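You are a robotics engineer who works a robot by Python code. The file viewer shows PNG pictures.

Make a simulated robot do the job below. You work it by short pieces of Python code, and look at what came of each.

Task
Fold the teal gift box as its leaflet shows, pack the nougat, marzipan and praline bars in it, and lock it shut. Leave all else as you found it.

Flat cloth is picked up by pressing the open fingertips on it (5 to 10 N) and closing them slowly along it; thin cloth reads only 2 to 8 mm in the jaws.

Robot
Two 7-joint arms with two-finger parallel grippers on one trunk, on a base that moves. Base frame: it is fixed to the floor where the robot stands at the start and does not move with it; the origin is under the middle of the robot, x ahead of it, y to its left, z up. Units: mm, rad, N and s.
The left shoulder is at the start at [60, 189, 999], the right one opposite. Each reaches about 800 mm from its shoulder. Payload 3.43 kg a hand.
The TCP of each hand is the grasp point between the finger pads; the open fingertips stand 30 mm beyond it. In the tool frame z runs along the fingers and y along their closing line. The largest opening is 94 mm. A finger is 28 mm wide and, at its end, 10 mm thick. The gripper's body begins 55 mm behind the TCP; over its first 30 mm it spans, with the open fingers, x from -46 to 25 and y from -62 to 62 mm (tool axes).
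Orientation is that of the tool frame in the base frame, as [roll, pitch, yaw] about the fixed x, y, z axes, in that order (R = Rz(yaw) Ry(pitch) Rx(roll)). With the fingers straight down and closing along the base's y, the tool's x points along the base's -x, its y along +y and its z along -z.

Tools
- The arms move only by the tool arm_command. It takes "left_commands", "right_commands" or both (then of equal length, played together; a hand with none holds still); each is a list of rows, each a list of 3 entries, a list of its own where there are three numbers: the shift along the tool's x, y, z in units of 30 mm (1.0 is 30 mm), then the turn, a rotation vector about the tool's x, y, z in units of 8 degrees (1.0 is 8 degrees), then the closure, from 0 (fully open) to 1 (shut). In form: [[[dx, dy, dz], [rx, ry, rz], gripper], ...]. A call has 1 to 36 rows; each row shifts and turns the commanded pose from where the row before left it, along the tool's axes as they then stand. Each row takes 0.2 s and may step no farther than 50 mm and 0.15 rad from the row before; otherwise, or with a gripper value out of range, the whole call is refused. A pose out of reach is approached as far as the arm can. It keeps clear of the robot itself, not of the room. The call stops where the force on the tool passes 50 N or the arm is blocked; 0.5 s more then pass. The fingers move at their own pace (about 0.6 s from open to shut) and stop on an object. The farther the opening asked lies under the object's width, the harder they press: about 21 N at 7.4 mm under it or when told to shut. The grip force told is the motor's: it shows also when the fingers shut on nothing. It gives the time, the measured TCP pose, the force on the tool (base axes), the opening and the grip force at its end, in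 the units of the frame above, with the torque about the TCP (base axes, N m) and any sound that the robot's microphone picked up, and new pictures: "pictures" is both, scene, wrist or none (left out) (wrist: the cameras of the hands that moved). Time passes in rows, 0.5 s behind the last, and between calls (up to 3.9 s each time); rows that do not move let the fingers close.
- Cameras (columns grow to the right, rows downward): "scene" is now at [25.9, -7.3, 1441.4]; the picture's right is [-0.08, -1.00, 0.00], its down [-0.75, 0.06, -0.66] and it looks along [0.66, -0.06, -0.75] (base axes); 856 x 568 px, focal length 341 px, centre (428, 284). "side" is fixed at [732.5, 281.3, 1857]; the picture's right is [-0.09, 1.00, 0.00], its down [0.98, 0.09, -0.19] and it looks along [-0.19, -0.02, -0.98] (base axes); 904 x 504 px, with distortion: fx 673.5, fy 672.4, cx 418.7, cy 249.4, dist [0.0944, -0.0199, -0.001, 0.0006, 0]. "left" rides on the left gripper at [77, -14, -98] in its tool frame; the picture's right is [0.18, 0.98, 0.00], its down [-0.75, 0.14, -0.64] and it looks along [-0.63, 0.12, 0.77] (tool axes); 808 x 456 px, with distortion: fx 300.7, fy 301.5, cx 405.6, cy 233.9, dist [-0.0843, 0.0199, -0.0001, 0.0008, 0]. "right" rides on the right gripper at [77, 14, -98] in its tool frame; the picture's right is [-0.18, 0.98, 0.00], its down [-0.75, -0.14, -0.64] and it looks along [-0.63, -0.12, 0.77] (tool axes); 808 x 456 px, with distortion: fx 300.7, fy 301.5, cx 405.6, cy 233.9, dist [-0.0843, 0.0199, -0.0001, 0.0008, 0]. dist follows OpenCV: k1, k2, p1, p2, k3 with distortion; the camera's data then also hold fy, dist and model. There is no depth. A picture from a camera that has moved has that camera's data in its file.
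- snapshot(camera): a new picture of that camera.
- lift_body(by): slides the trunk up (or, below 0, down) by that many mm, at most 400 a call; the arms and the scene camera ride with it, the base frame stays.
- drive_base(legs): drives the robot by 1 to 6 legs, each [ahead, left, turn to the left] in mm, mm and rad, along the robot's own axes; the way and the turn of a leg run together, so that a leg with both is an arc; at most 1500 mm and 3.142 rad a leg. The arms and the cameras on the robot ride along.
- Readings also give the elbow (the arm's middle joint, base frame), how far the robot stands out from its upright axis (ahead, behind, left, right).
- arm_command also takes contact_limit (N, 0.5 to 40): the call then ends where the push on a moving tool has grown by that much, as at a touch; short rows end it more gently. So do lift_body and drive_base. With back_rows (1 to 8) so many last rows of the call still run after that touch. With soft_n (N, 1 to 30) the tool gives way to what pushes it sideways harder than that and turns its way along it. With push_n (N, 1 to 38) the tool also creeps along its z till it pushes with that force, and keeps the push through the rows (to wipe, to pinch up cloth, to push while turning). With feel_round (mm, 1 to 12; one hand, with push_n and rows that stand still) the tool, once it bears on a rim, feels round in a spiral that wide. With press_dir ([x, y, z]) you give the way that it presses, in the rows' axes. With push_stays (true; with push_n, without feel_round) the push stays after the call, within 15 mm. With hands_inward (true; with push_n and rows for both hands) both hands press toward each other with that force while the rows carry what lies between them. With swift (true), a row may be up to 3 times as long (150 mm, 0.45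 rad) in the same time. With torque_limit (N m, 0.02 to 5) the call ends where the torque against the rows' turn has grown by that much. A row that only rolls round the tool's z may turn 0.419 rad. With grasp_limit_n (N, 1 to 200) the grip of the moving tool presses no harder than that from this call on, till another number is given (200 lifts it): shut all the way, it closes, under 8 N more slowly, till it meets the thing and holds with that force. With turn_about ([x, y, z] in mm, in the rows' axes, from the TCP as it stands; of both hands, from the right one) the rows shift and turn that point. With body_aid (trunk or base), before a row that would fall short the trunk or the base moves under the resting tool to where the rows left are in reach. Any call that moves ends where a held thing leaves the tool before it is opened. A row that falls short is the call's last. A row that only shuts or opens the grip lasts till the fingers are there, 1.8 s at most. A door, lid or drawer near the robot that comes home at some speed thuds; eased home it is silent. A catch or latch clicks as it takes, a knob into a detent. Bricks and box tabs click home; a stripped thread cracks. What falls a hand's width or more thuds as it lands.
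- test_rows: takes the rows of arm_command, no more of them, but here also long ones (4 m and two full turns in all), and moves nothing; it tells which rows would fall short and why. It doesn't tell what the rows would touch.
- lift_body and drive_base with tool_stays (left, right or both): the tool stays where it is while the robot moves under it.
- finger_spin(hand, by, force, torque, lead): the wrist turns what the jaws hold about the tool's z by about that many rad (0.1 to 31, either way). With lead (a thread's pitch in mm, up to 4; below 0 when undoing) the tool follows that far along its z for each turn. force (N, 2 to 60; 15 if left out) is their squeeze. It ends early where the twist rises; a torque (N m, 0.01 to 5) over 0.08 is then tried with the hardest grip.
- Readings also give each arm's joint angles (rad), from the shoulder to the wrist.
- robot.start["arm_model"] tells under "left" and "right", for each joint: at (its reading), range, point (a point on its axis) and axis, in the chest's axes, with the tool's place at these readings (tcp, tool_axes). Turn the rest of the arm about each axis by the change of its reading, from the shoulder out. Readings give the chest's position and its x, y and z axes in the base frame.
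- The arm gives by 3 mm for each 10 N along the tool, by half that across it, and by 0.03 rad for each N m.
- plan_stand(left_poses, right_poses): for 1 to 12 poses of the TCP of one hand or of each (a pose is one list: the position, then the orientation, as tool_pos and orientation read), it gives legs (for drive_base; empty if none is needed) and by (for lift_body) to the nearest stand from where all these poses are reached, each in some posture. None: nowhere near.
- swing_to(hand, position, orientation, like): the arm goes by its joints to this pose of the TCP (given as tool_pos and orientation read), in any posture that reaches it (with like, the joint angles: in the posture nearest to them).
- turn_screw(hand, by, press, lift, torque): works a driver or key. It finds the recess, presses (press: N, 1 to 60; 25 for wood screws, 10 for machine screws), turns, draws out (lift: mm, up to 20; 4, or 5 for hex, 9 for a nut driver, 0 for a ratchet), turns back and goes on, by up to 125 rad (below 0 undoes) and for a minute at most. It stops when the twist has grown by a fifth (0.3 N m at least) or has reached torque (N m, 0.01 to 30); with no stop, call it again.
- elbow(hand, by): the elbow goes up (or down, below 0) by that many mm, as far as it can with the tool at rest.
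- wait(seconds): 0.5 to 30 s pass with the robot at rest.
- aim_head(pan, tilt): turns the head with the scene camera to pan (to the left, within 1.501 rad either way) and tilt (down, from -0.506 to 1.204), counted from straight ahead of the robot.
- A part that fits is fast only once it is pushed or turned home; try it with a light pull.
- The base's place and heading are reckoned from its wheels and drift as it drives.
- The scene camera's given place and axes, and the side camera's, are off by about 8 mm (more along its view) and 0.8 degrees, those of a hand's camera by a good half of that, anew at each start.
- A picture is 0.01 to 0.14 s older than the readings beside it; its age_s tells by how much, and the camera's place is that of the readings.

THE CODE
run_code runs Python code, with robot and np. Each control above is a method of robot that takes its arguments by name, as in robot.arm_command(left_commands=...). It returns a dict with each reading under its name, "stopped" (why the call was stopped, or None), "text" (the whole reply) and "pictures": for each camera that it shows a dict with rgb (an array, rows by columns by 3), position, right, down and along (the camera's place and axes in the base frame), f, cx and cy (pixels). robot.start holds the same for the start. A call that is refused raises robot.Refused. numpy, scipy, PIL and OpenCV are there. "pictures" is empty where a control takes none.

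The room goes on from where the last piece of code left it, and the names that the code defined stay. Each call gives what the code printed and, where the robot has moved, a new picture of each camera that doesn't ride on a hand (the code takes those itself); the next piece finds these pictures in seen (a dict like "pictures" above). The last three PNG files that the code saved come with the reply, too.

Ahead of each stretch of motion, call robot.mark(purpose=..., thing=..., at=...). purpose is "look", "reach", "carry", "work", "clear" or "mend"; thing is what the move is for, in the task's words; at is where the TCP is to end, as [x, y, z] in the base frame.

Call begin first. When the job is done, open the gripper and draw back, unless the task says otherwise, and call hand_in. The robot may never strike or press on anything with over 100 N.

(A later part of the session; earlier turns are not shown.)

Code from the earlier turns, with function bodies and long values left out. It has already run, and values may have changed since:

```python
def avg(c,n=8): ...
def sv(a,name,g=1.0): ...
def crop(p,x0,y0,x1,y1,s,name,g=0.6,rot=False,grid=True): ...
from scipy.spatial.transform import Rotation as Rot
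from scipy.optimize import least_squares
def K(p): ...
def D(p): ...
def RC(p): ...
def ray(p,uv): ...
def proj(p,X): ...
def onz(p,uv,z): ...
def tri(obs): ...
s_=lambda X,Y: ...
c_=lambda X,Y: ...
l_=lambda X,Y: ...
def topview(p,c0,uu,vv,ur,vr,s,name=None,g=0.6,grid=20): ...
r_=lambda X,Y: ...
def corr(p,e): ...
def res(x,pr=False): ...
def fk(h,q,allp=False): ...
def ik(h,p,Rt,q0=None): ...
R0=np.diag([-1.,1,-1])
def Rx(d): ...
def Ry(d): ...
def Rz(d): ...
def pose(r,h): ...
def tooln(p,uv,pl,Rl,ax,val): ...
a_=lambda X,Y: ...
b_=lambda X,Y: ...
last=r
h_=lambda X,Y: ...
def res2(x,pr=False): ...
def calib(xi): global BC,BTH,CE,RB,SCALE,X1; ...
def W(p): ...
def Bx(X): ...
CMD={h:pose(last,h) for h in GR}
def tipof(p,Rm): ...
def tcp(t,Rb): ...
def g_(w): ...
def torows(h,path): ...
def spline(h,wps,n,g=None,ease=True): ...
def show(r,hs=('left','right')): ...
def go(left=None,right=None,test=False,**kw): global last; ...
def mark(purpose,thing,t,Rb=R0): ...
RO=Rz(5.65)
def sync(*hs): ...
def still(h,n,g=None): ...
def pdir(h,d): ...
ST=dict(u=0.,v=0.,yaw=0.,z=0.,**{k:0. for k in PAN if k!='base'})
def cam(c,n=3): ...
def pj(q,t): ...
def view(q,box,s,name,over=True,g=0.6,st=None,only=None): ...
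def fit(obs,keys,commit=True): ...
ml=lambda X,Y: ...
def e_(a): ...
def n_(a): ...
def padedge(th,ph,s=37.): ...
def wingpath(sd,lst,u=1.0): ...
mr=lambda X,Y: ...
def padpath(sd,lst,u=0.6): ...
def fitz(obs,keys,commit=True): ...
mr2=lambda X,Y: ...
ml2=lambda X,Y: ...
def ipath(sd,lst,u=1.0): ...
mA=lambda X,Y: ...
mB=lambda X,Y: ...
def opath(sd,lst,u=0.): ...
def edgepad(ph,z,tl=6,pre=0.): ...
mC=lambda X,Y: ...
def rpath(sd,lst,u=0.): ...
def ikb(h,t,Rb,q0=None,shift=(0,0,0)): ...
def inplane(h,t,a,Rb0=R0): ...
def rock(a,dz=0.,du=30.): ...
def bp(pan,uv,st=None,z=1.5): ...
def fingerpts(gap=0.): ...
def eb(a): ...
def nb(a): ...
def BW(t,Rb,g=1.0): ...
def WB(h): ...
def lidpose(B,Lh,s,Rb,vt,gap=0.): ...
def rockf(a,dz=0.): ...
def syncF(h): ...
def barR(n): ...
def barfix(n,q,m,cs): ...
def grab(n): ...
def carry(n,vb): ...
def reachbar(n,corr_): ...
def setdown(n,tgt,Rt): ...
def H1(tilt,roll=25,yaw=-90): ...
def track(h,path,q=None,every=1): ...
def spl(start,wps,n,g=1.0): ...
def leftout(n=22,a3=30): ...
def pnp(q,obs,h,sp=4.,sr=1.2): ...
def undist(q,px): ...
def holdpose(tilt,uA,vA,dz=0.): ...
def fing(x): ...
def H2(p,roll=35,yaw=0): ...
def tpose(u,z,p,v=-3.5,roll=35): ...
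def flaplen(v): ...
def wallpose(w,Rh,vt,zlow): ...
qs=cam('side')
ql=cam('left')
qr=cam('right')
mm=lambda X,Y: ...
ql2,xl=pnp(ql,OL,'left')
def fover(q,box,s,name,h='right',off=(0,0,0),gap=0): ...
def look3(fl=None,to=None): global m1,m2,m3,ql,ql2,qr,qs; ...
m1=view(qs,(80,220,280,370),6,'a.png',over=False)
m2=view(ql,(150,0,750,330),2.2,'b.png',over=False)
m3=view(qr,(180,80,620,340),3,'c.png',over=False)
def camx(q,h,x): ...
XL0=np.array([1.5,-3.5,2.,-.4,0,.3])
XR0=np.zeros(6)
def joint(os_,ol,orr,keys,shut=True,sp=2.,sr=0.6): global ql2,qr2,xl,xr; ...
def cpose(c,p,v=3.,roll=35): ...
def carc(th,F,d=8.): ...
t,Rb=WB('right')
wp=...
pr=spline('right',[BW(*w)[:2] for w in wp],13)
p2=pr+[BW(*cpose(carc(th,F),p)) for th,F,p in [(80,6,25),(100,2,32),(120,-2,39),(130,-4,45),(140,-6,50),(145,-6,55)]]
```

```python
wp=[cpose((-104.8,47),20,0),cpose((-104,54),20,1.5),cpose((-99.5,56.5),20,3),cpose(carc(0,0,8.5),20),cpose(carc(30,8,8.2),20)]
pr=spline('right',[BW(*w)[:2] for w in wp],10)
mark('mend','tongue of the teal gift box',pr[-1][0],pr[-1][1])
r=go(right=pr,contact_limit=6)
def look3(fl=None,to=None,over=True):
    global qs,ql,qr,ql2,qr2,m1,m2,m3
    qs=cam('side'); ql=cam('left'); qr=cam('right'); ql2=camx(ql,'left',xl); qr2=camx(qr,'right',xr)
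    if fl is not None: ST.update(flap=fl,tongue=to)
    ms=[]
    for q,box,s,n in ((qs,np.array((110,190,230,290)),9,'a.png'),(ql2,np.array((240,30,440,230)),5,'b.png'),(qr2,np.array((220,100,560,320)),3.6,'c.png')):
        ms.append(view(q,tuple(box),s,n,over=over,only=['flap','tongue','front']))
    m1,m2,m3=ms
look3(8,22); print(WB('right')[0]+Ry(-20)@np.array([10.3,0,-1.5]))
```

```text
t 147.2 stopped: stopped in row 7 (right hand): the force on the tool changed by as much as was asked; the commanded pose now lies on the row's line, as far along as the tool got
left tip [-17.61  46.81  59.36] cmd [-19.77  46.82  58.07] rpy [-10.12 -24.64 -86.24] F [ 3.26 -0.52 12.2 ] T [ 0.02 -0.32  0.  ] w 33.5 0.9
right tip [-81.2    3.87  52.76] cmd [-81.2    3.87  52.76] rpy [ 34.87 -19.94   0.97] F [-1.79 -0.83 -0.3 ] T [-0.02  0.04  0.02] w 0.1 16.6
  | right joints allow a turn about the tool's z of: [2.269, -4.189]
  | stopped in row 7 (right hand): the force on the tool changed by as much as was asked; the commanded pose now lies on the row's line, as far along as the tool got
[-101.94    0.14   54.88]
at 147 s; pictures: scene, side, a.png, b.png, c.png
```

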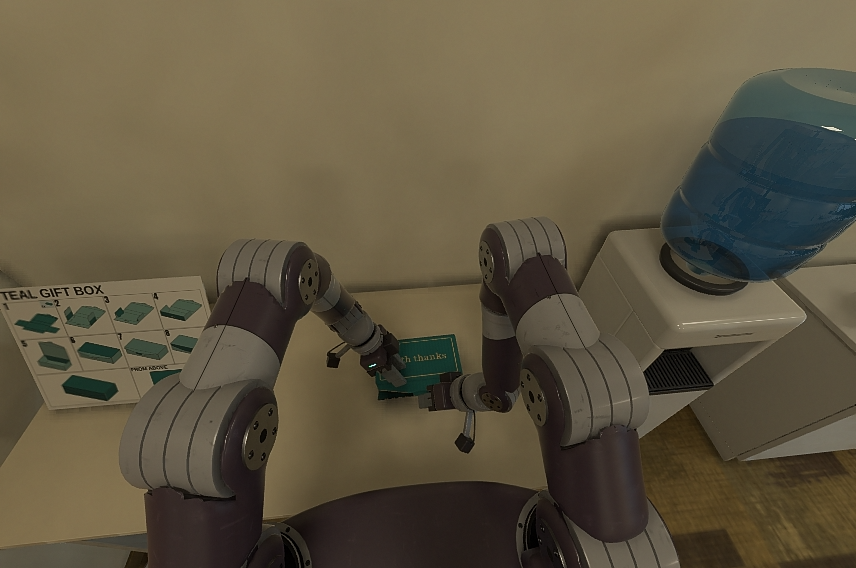

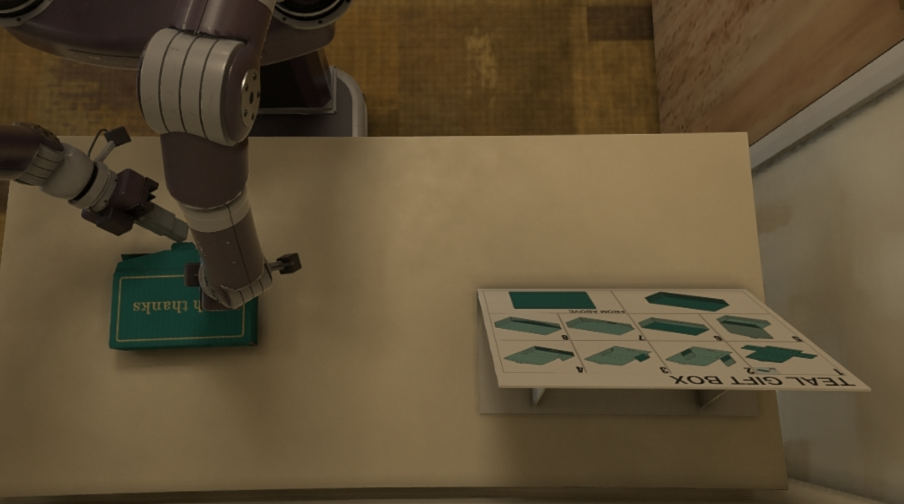

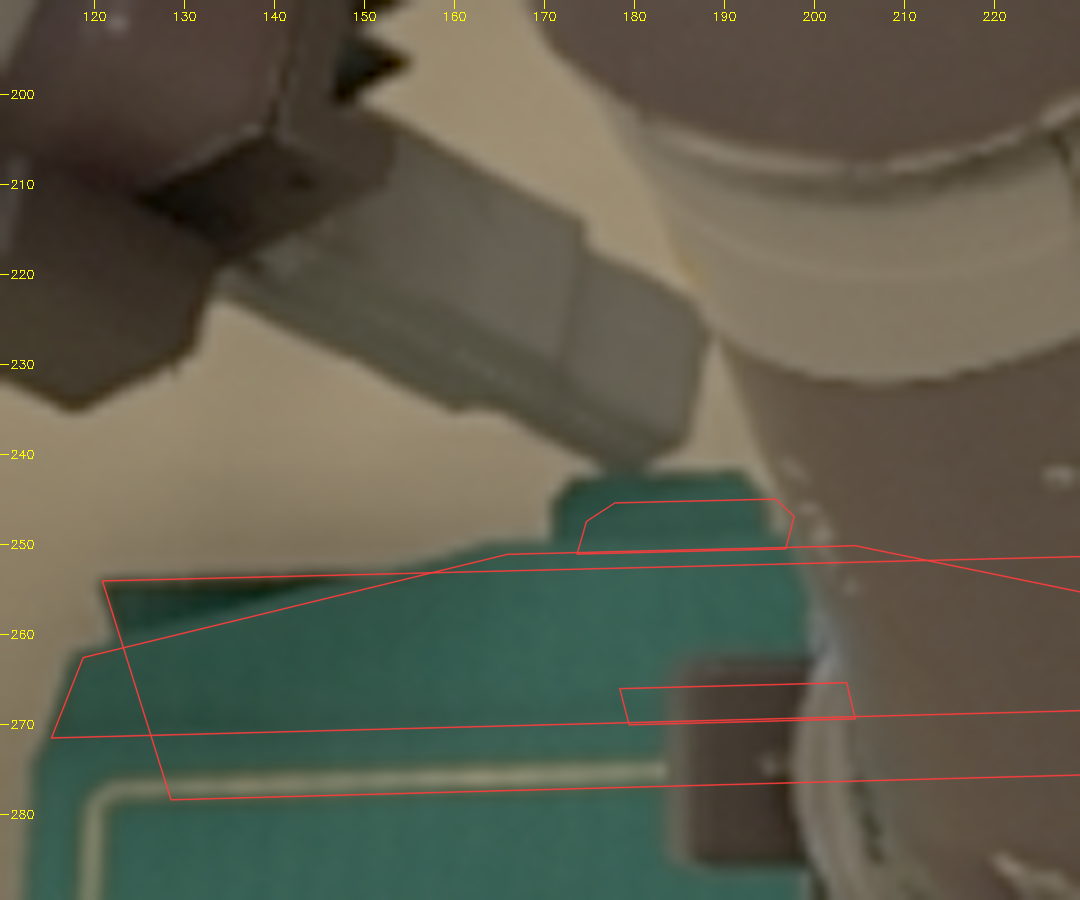

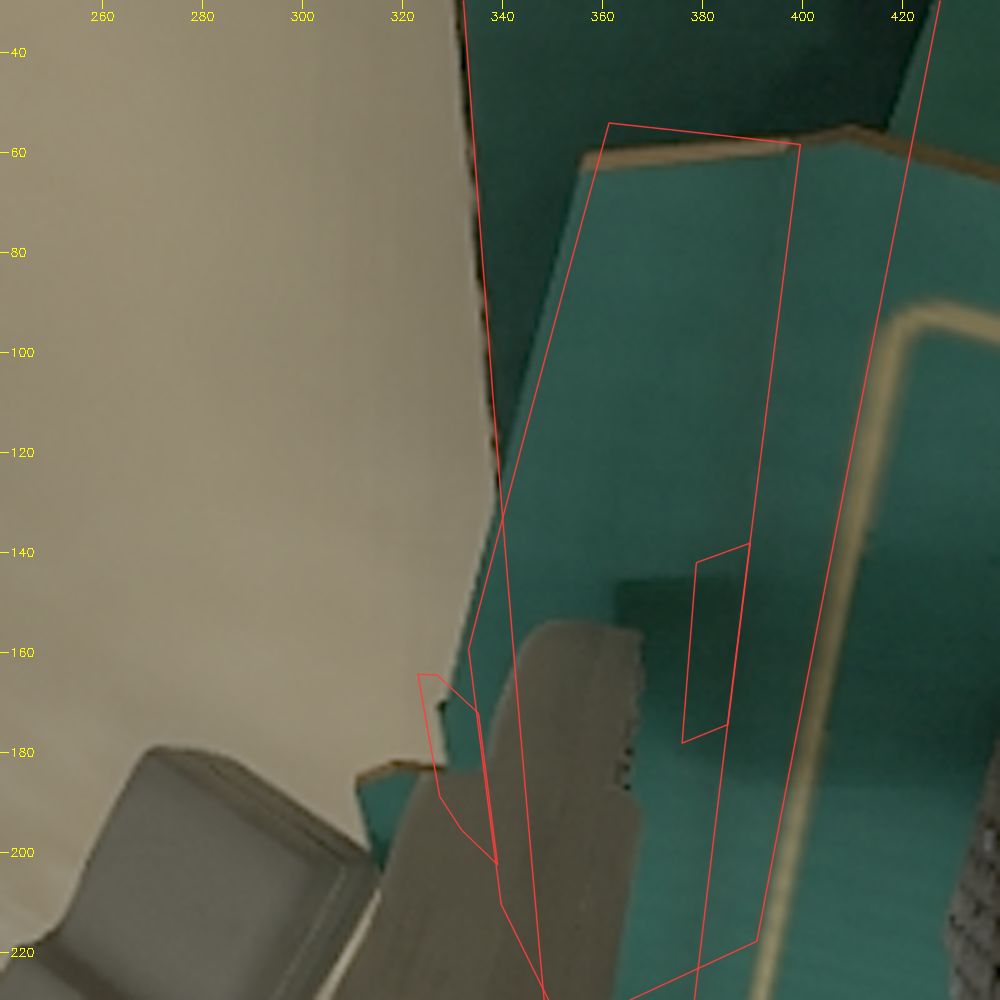

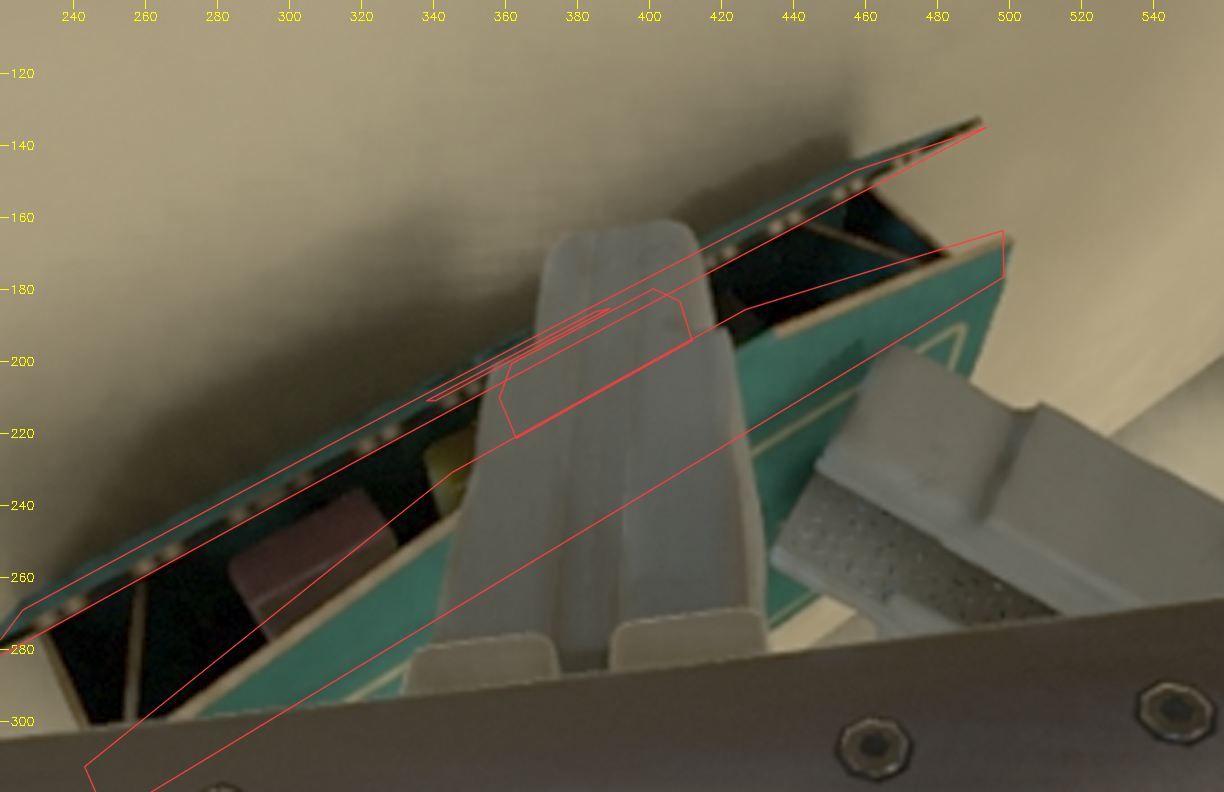

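```python
wp=[cpose((-108,57.5),20,1),cpose((-104,62),20,2.5),cpose((-97.6,60),20,4)]
pr=spline('right',[BW(*w)[:2] for w in wp],6)
mark('mend','tongue of the teal gift box',pr[-1][0],pr[-1][1])
r=go(right=pr)
def cc():
    t,Rb=WB('right'); p=-Rot.from_matrix(Rb@R0.T).as_euler('xyz',degrees=True)[1]; return (t+Ry(-p)@np.array([10.3,0,-1.5])).round(1)
look3(0,0); print(cc())
fover(ql2,np.array((240,30,440,230)),5,'b.png'); fover(qs,np.array((110,190,230,290)),9,'a.png')
```

```text
t 148.6 stopped: None
left tip [-17.71  46.82  59.26] cmd [-19.77  46.82  58.07] rpy [-10.12 -24.64 -86.24] F [ 3.07 -0.5  12.5 ] T [ 0.02 -0.33  0.  ] w 33.4 0.1
right tip [-77.91   9.68  56.16] cmd [-76.95   7.82  57.89] rpy [ 34.87 -19.94   0.97] F [ 0.47 -0.35  0.1 ] T [0.   0.01 0.02] w 0.1 16.3
  | right joints allow a turn about the tool's z of: [2.269, -4.363]
[-98.5   5.9  58.3]
at 149 s; pictures: scene, side, c.png, b.png, a.png
```

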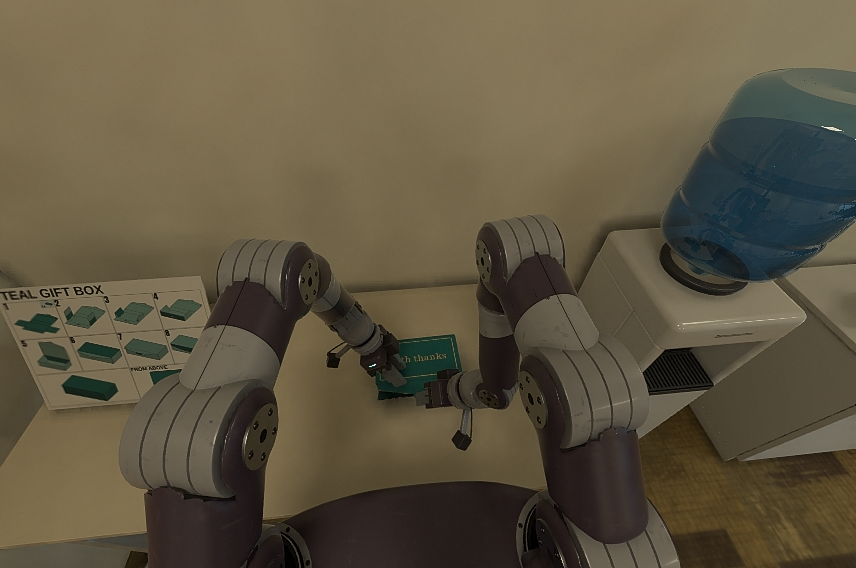

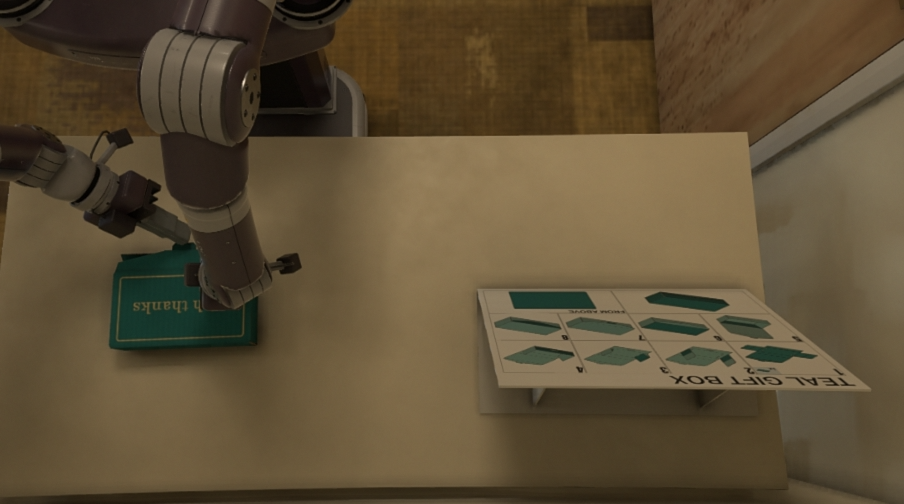

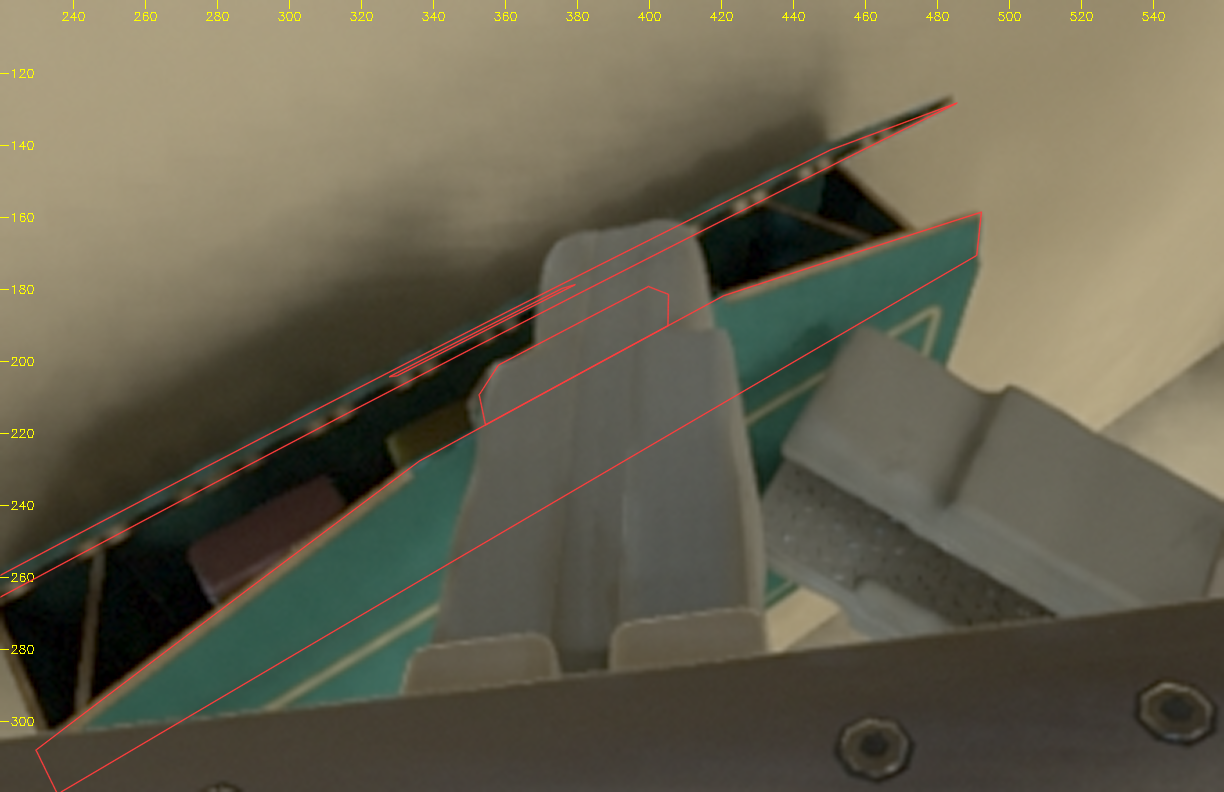

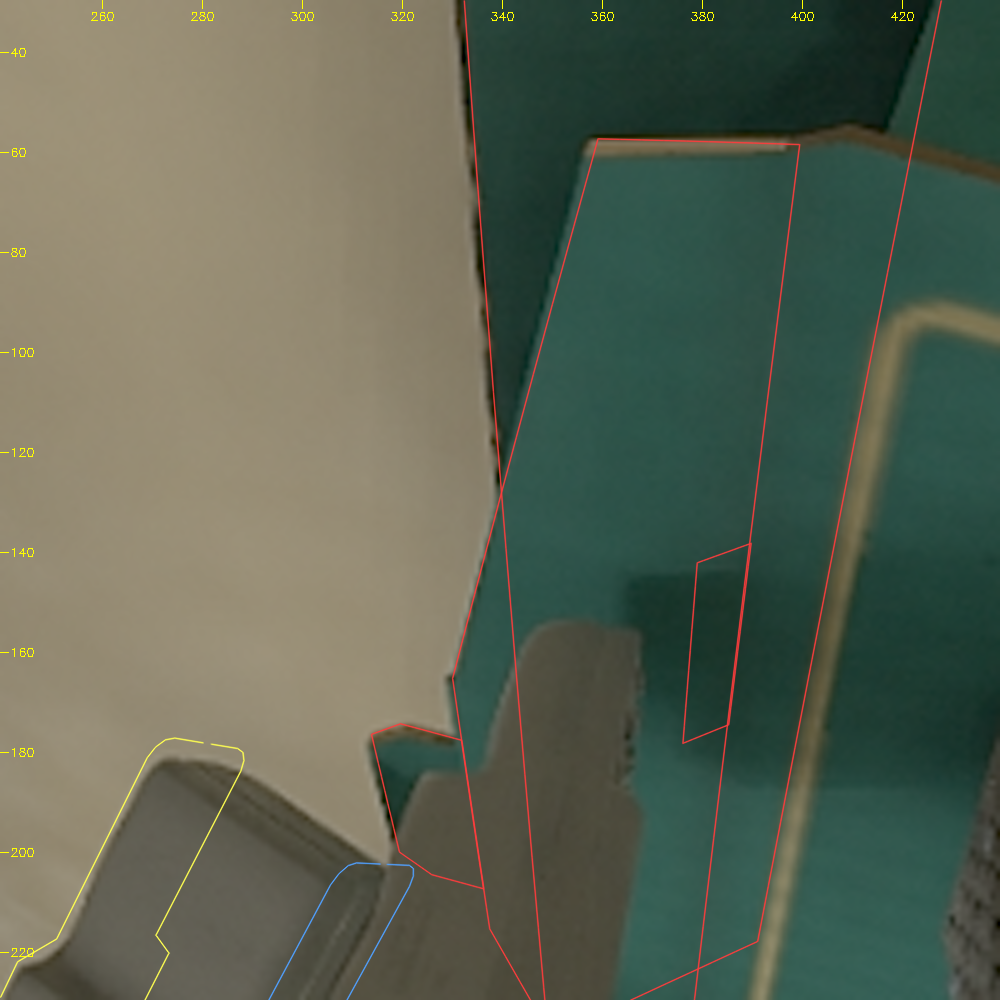

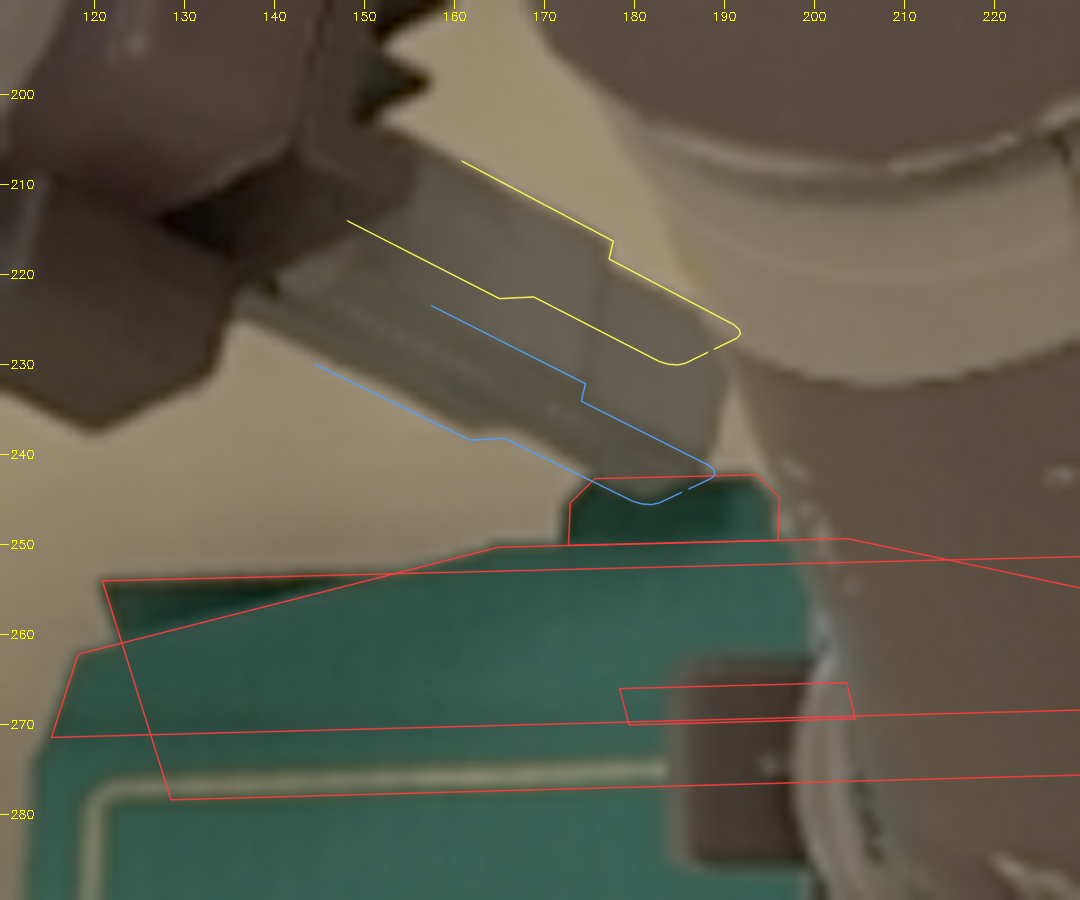

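```python
def blend(h,w=0.6):
    tm,Rm_=tipof(*pose(last,h)); tc,Rc=tipof(*CMD[h]); CMD[h]=tcp(tc+w*(tm-tc),Rc)
blend('right'); OC=np.array([0.7,0])
wp=[cpose(carc(0,0,8.3)+OC,20,5),cpose(carc(30,8,8.2)+OC,20,5)]
pr=spline('right',[BW(*w)[:2] for w in wp],6)
mark('work','tongue of the teal gift box',pr[-1][0],pr[-1][1])
r=go(right=pr+pr[-1:]*2)
look3(8,22); print(cc())
fover(ql2,np.array((240,30,440,230)),5,'b.png'); fover(qs,np.array((110,190,230,290)),9,'a.png')
```

```text
t 150.3 stopped: None
left tip [-17.91  46.84  59.26] cmd [-19.77  46.82  58.07] rpy [-10.12 -24.64 -86.24] F [ 2.65 -0.66 13.3 ] T [ 0.01 -0.33 -0.01] w 33.4 0.1
right tip [-75.63   9.39  42.59] cmd [-76.2    8.84  41.78] rpy [ 34.98 -19.94   0.92] F [-0.76  0.48  0.3 ] T [0.06 0.01 0.01] w 0.1 16.8
  | left_mean force: [2.48, 0.31, 12.34]
  | right_mean force: [-0.77, 0.67, 0.99]
  | right joints allow a turn about the tool's z of: [2.269, -3.84]
[-96.2   5.5  44.7]
at 150 s; pictures: scene, side, c.png, b.png, a.png
```

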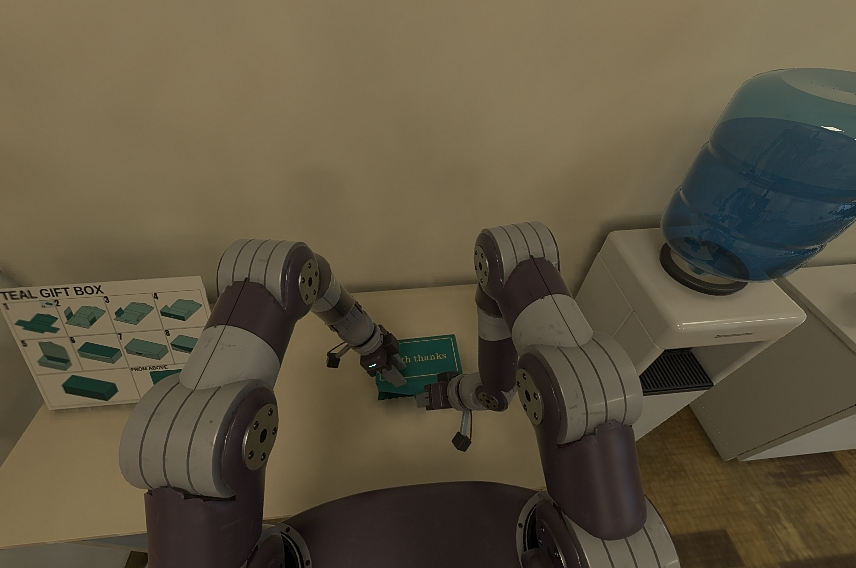

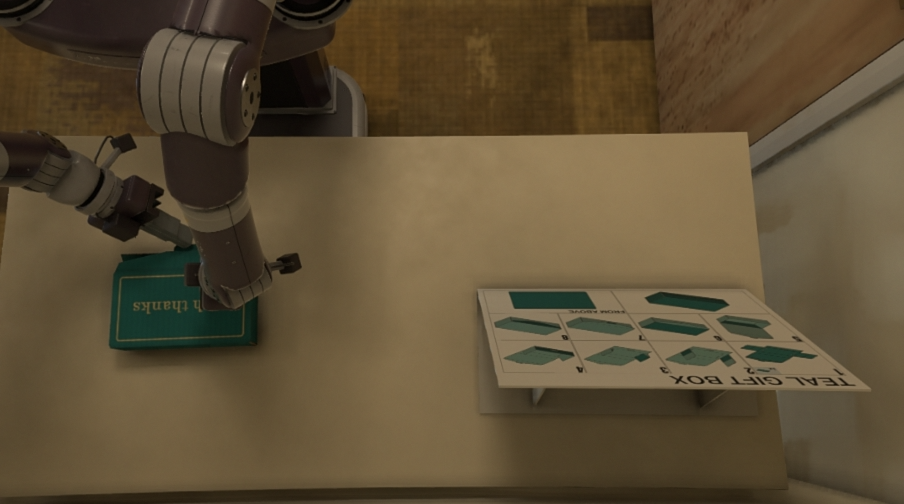

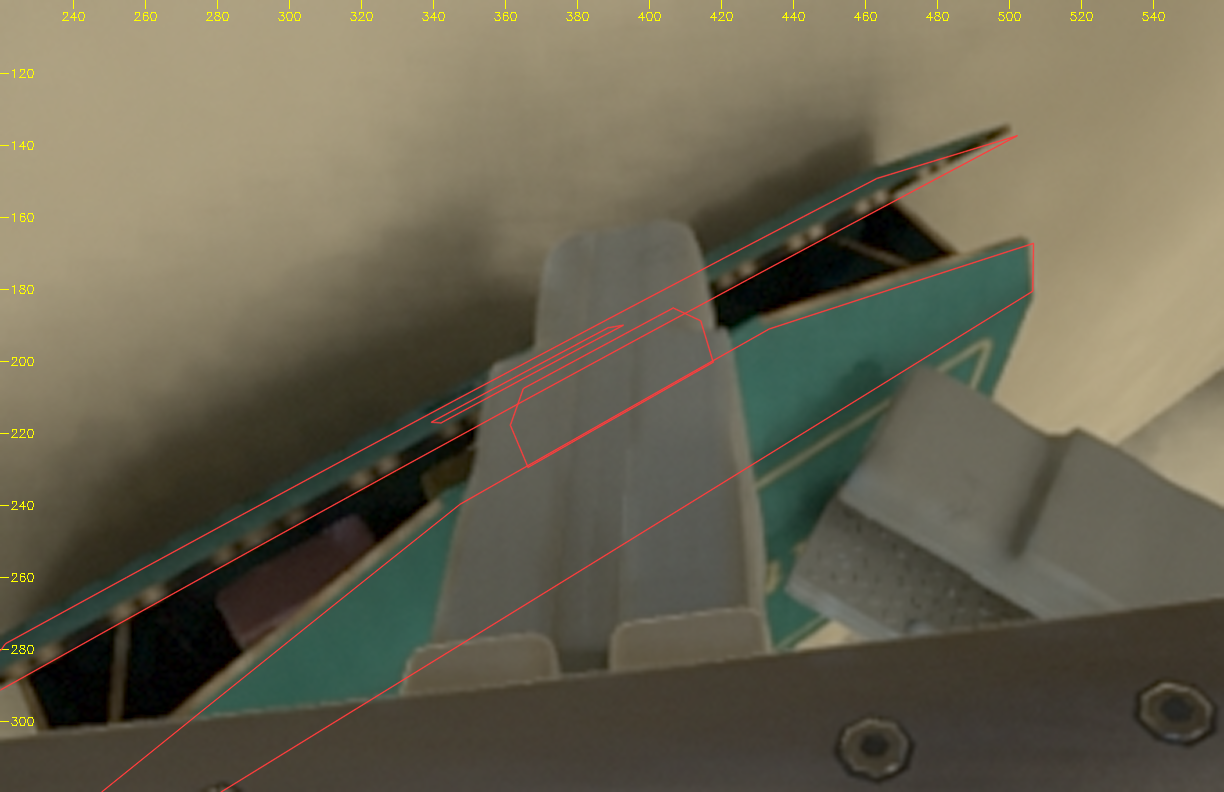

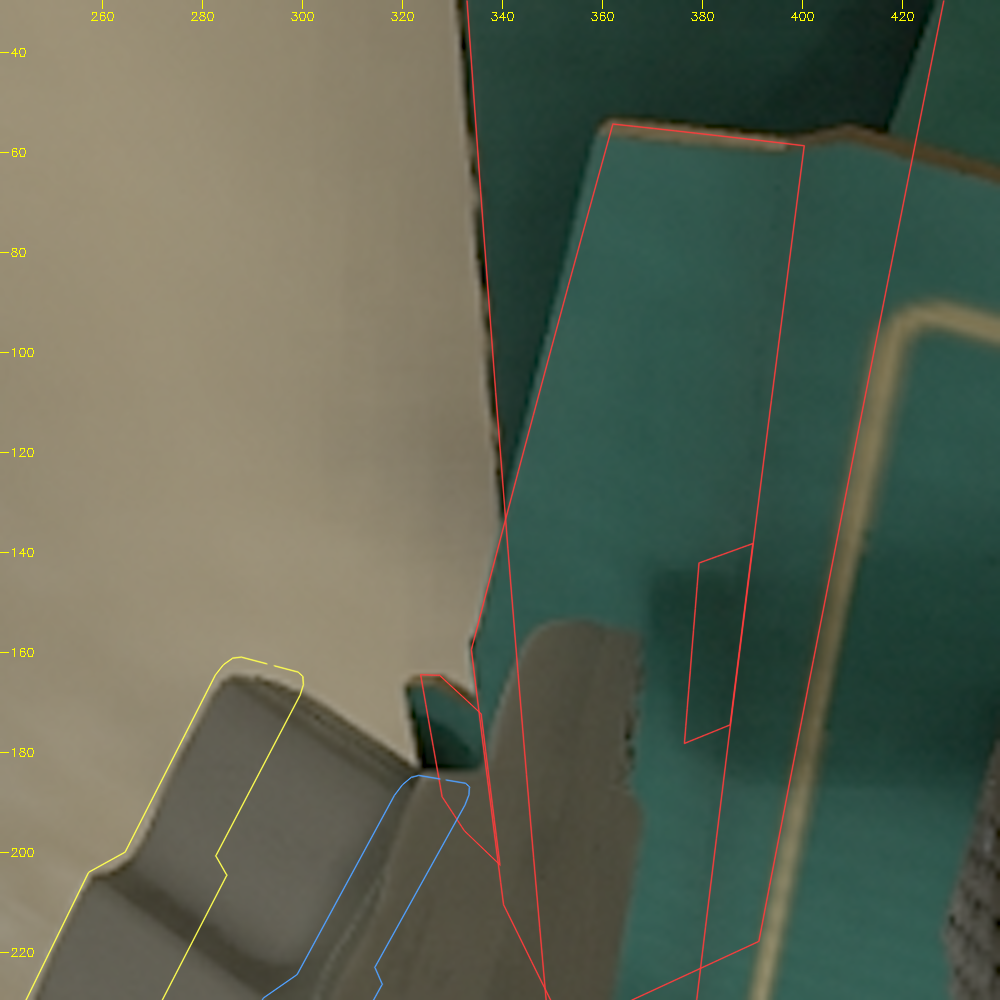

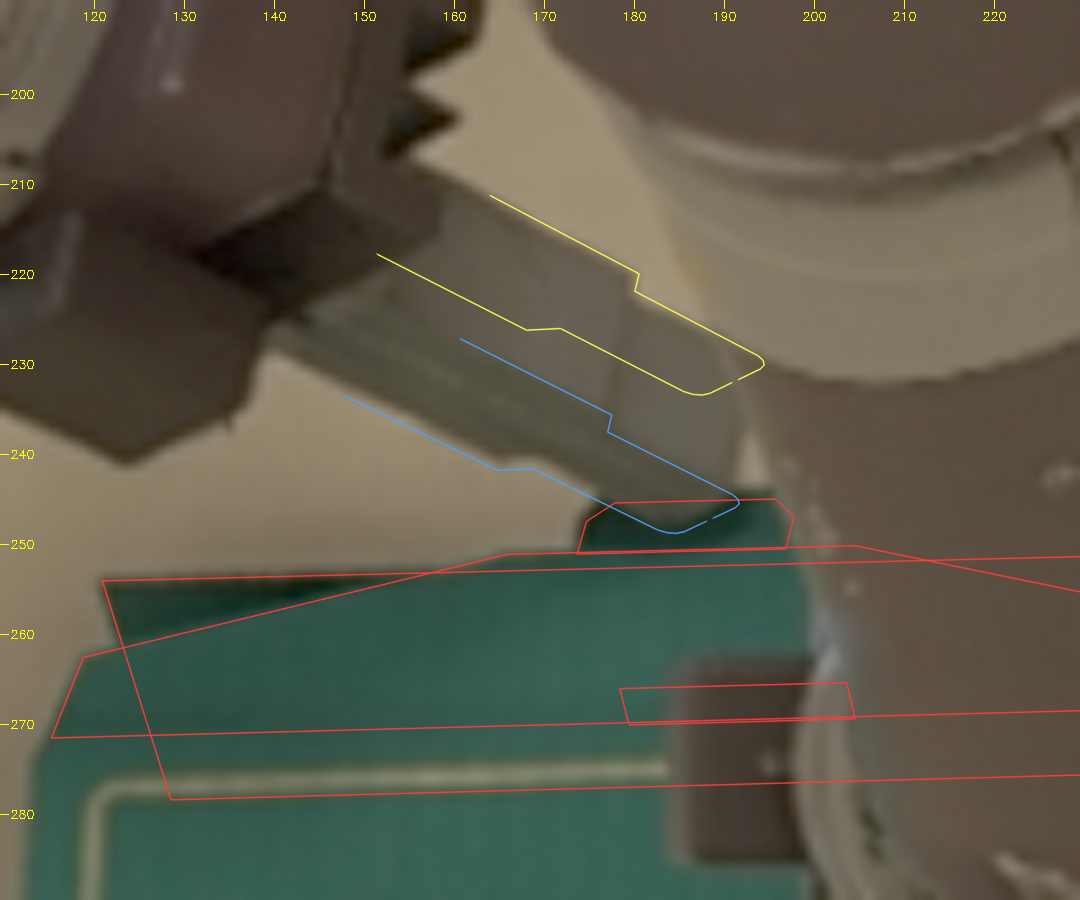

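```python
m2=view(ql,(300,145,360,195),18,'b.png',over=False)
m4=view(ql,(345,40,420,80),15,'a.png',over=False)
```

```text
at 150 s; pictures: b.png, a.png
```

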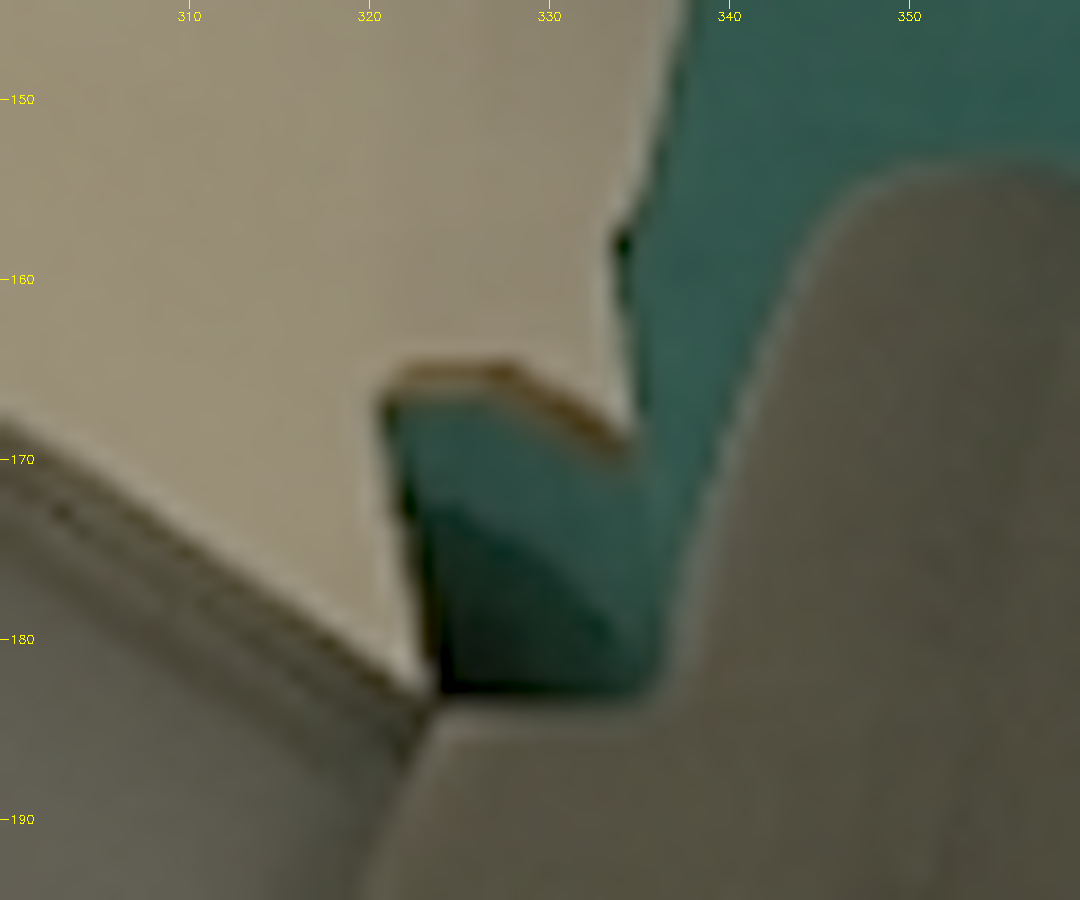

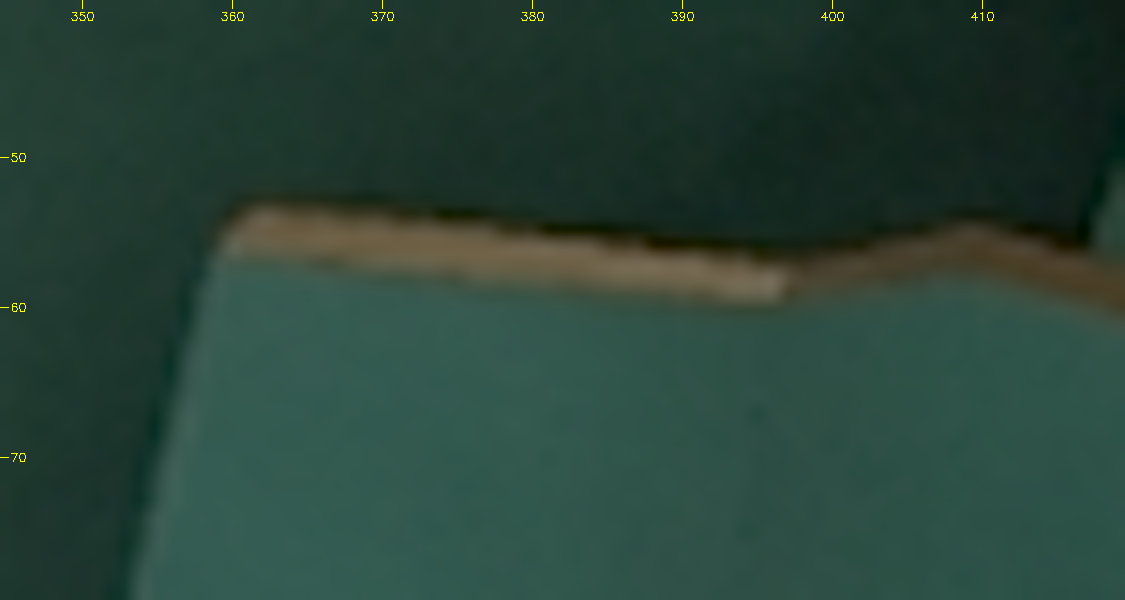

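```python
fitz([(ql2,'flap',(232,97),0,m4(218,255)),(ql2,'flap',(248.6,29),0,m2(612,250)),(ql2,'tongue',(260.1,13.5),0,m2(378,397)),(ql2,'tongue',(256,17.4),0,m2(490,395)),(ql2,'tongue',(256,17.4),1.5,m2(515,360)),(ql2,'tongue',(248.6,17.4),0,m2(622,470))],['flap','tongue'])
print(carc(ST['flap']+ST['tongue'],ST['flap'],8))
```

```text
{'flap': 10.6, 'tongue': 10.3} res [ 1.9 -0.9  0.2  1.2  0.3 -0.6 -1.4 -1.  -1.1 -0.6  1.   1.4]
[-97.21  43.98]
at 150 s; pictures: none, as the robot has not moved
```

```python
OC=np.array([0.3,0])
wp=[cpose(carc(th,F,d)+OC,p,5) for th,F,d,p in [(40,9,7.8,28),(58,7,7.4,33),(75,4.5,7,36),(92,2,6.7,39)]]
pr=spline('right',[BW(*w)[:2] for w in wp],9)
mark('work','tongue of the teal gift box',pr[-1][0],pr[-1][1])
r=go(right=pr+pr[-1:]*2)
look3(2,90); print(cc(),carc(92,2,6.7))
fover(ql2,np.array((240,30,440,230)),5,'b.png'); fover(qs,np.array((110,190,230,290)),9,'a.png')
```

```text
t 152.6 stopped: None
left tip [-18.01  46.69  59.38] cmd [-19.77  46.82  58.07] rpy [-10.12 -24.75 -86.24] F [ 2.9  -0.19 13.2 ] T [-0.03 -0.36 -0.01] w 33.4 0.1
right tip [-70.22   8.67  37.07] cmd [-69.92   8.98  36.25] rpy [ 35.33 -38.96   1.2 ] F [-2.14  0.71 -0.3 ] T [0.02 0.04 0.07] w 0.1 16.6
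  | left_mean force: [2.22, -0.23, 11.96]
  | right_mean force: [-1.99, 0.83, 1.05]
  | right joints allow a turn about the tool's z of: [2.618, -3.316]
[-92.1   4.7  42.4] [-92.1   41.57]
at 153 s; pictures: scene, side, c.png, b.png, a.png
```

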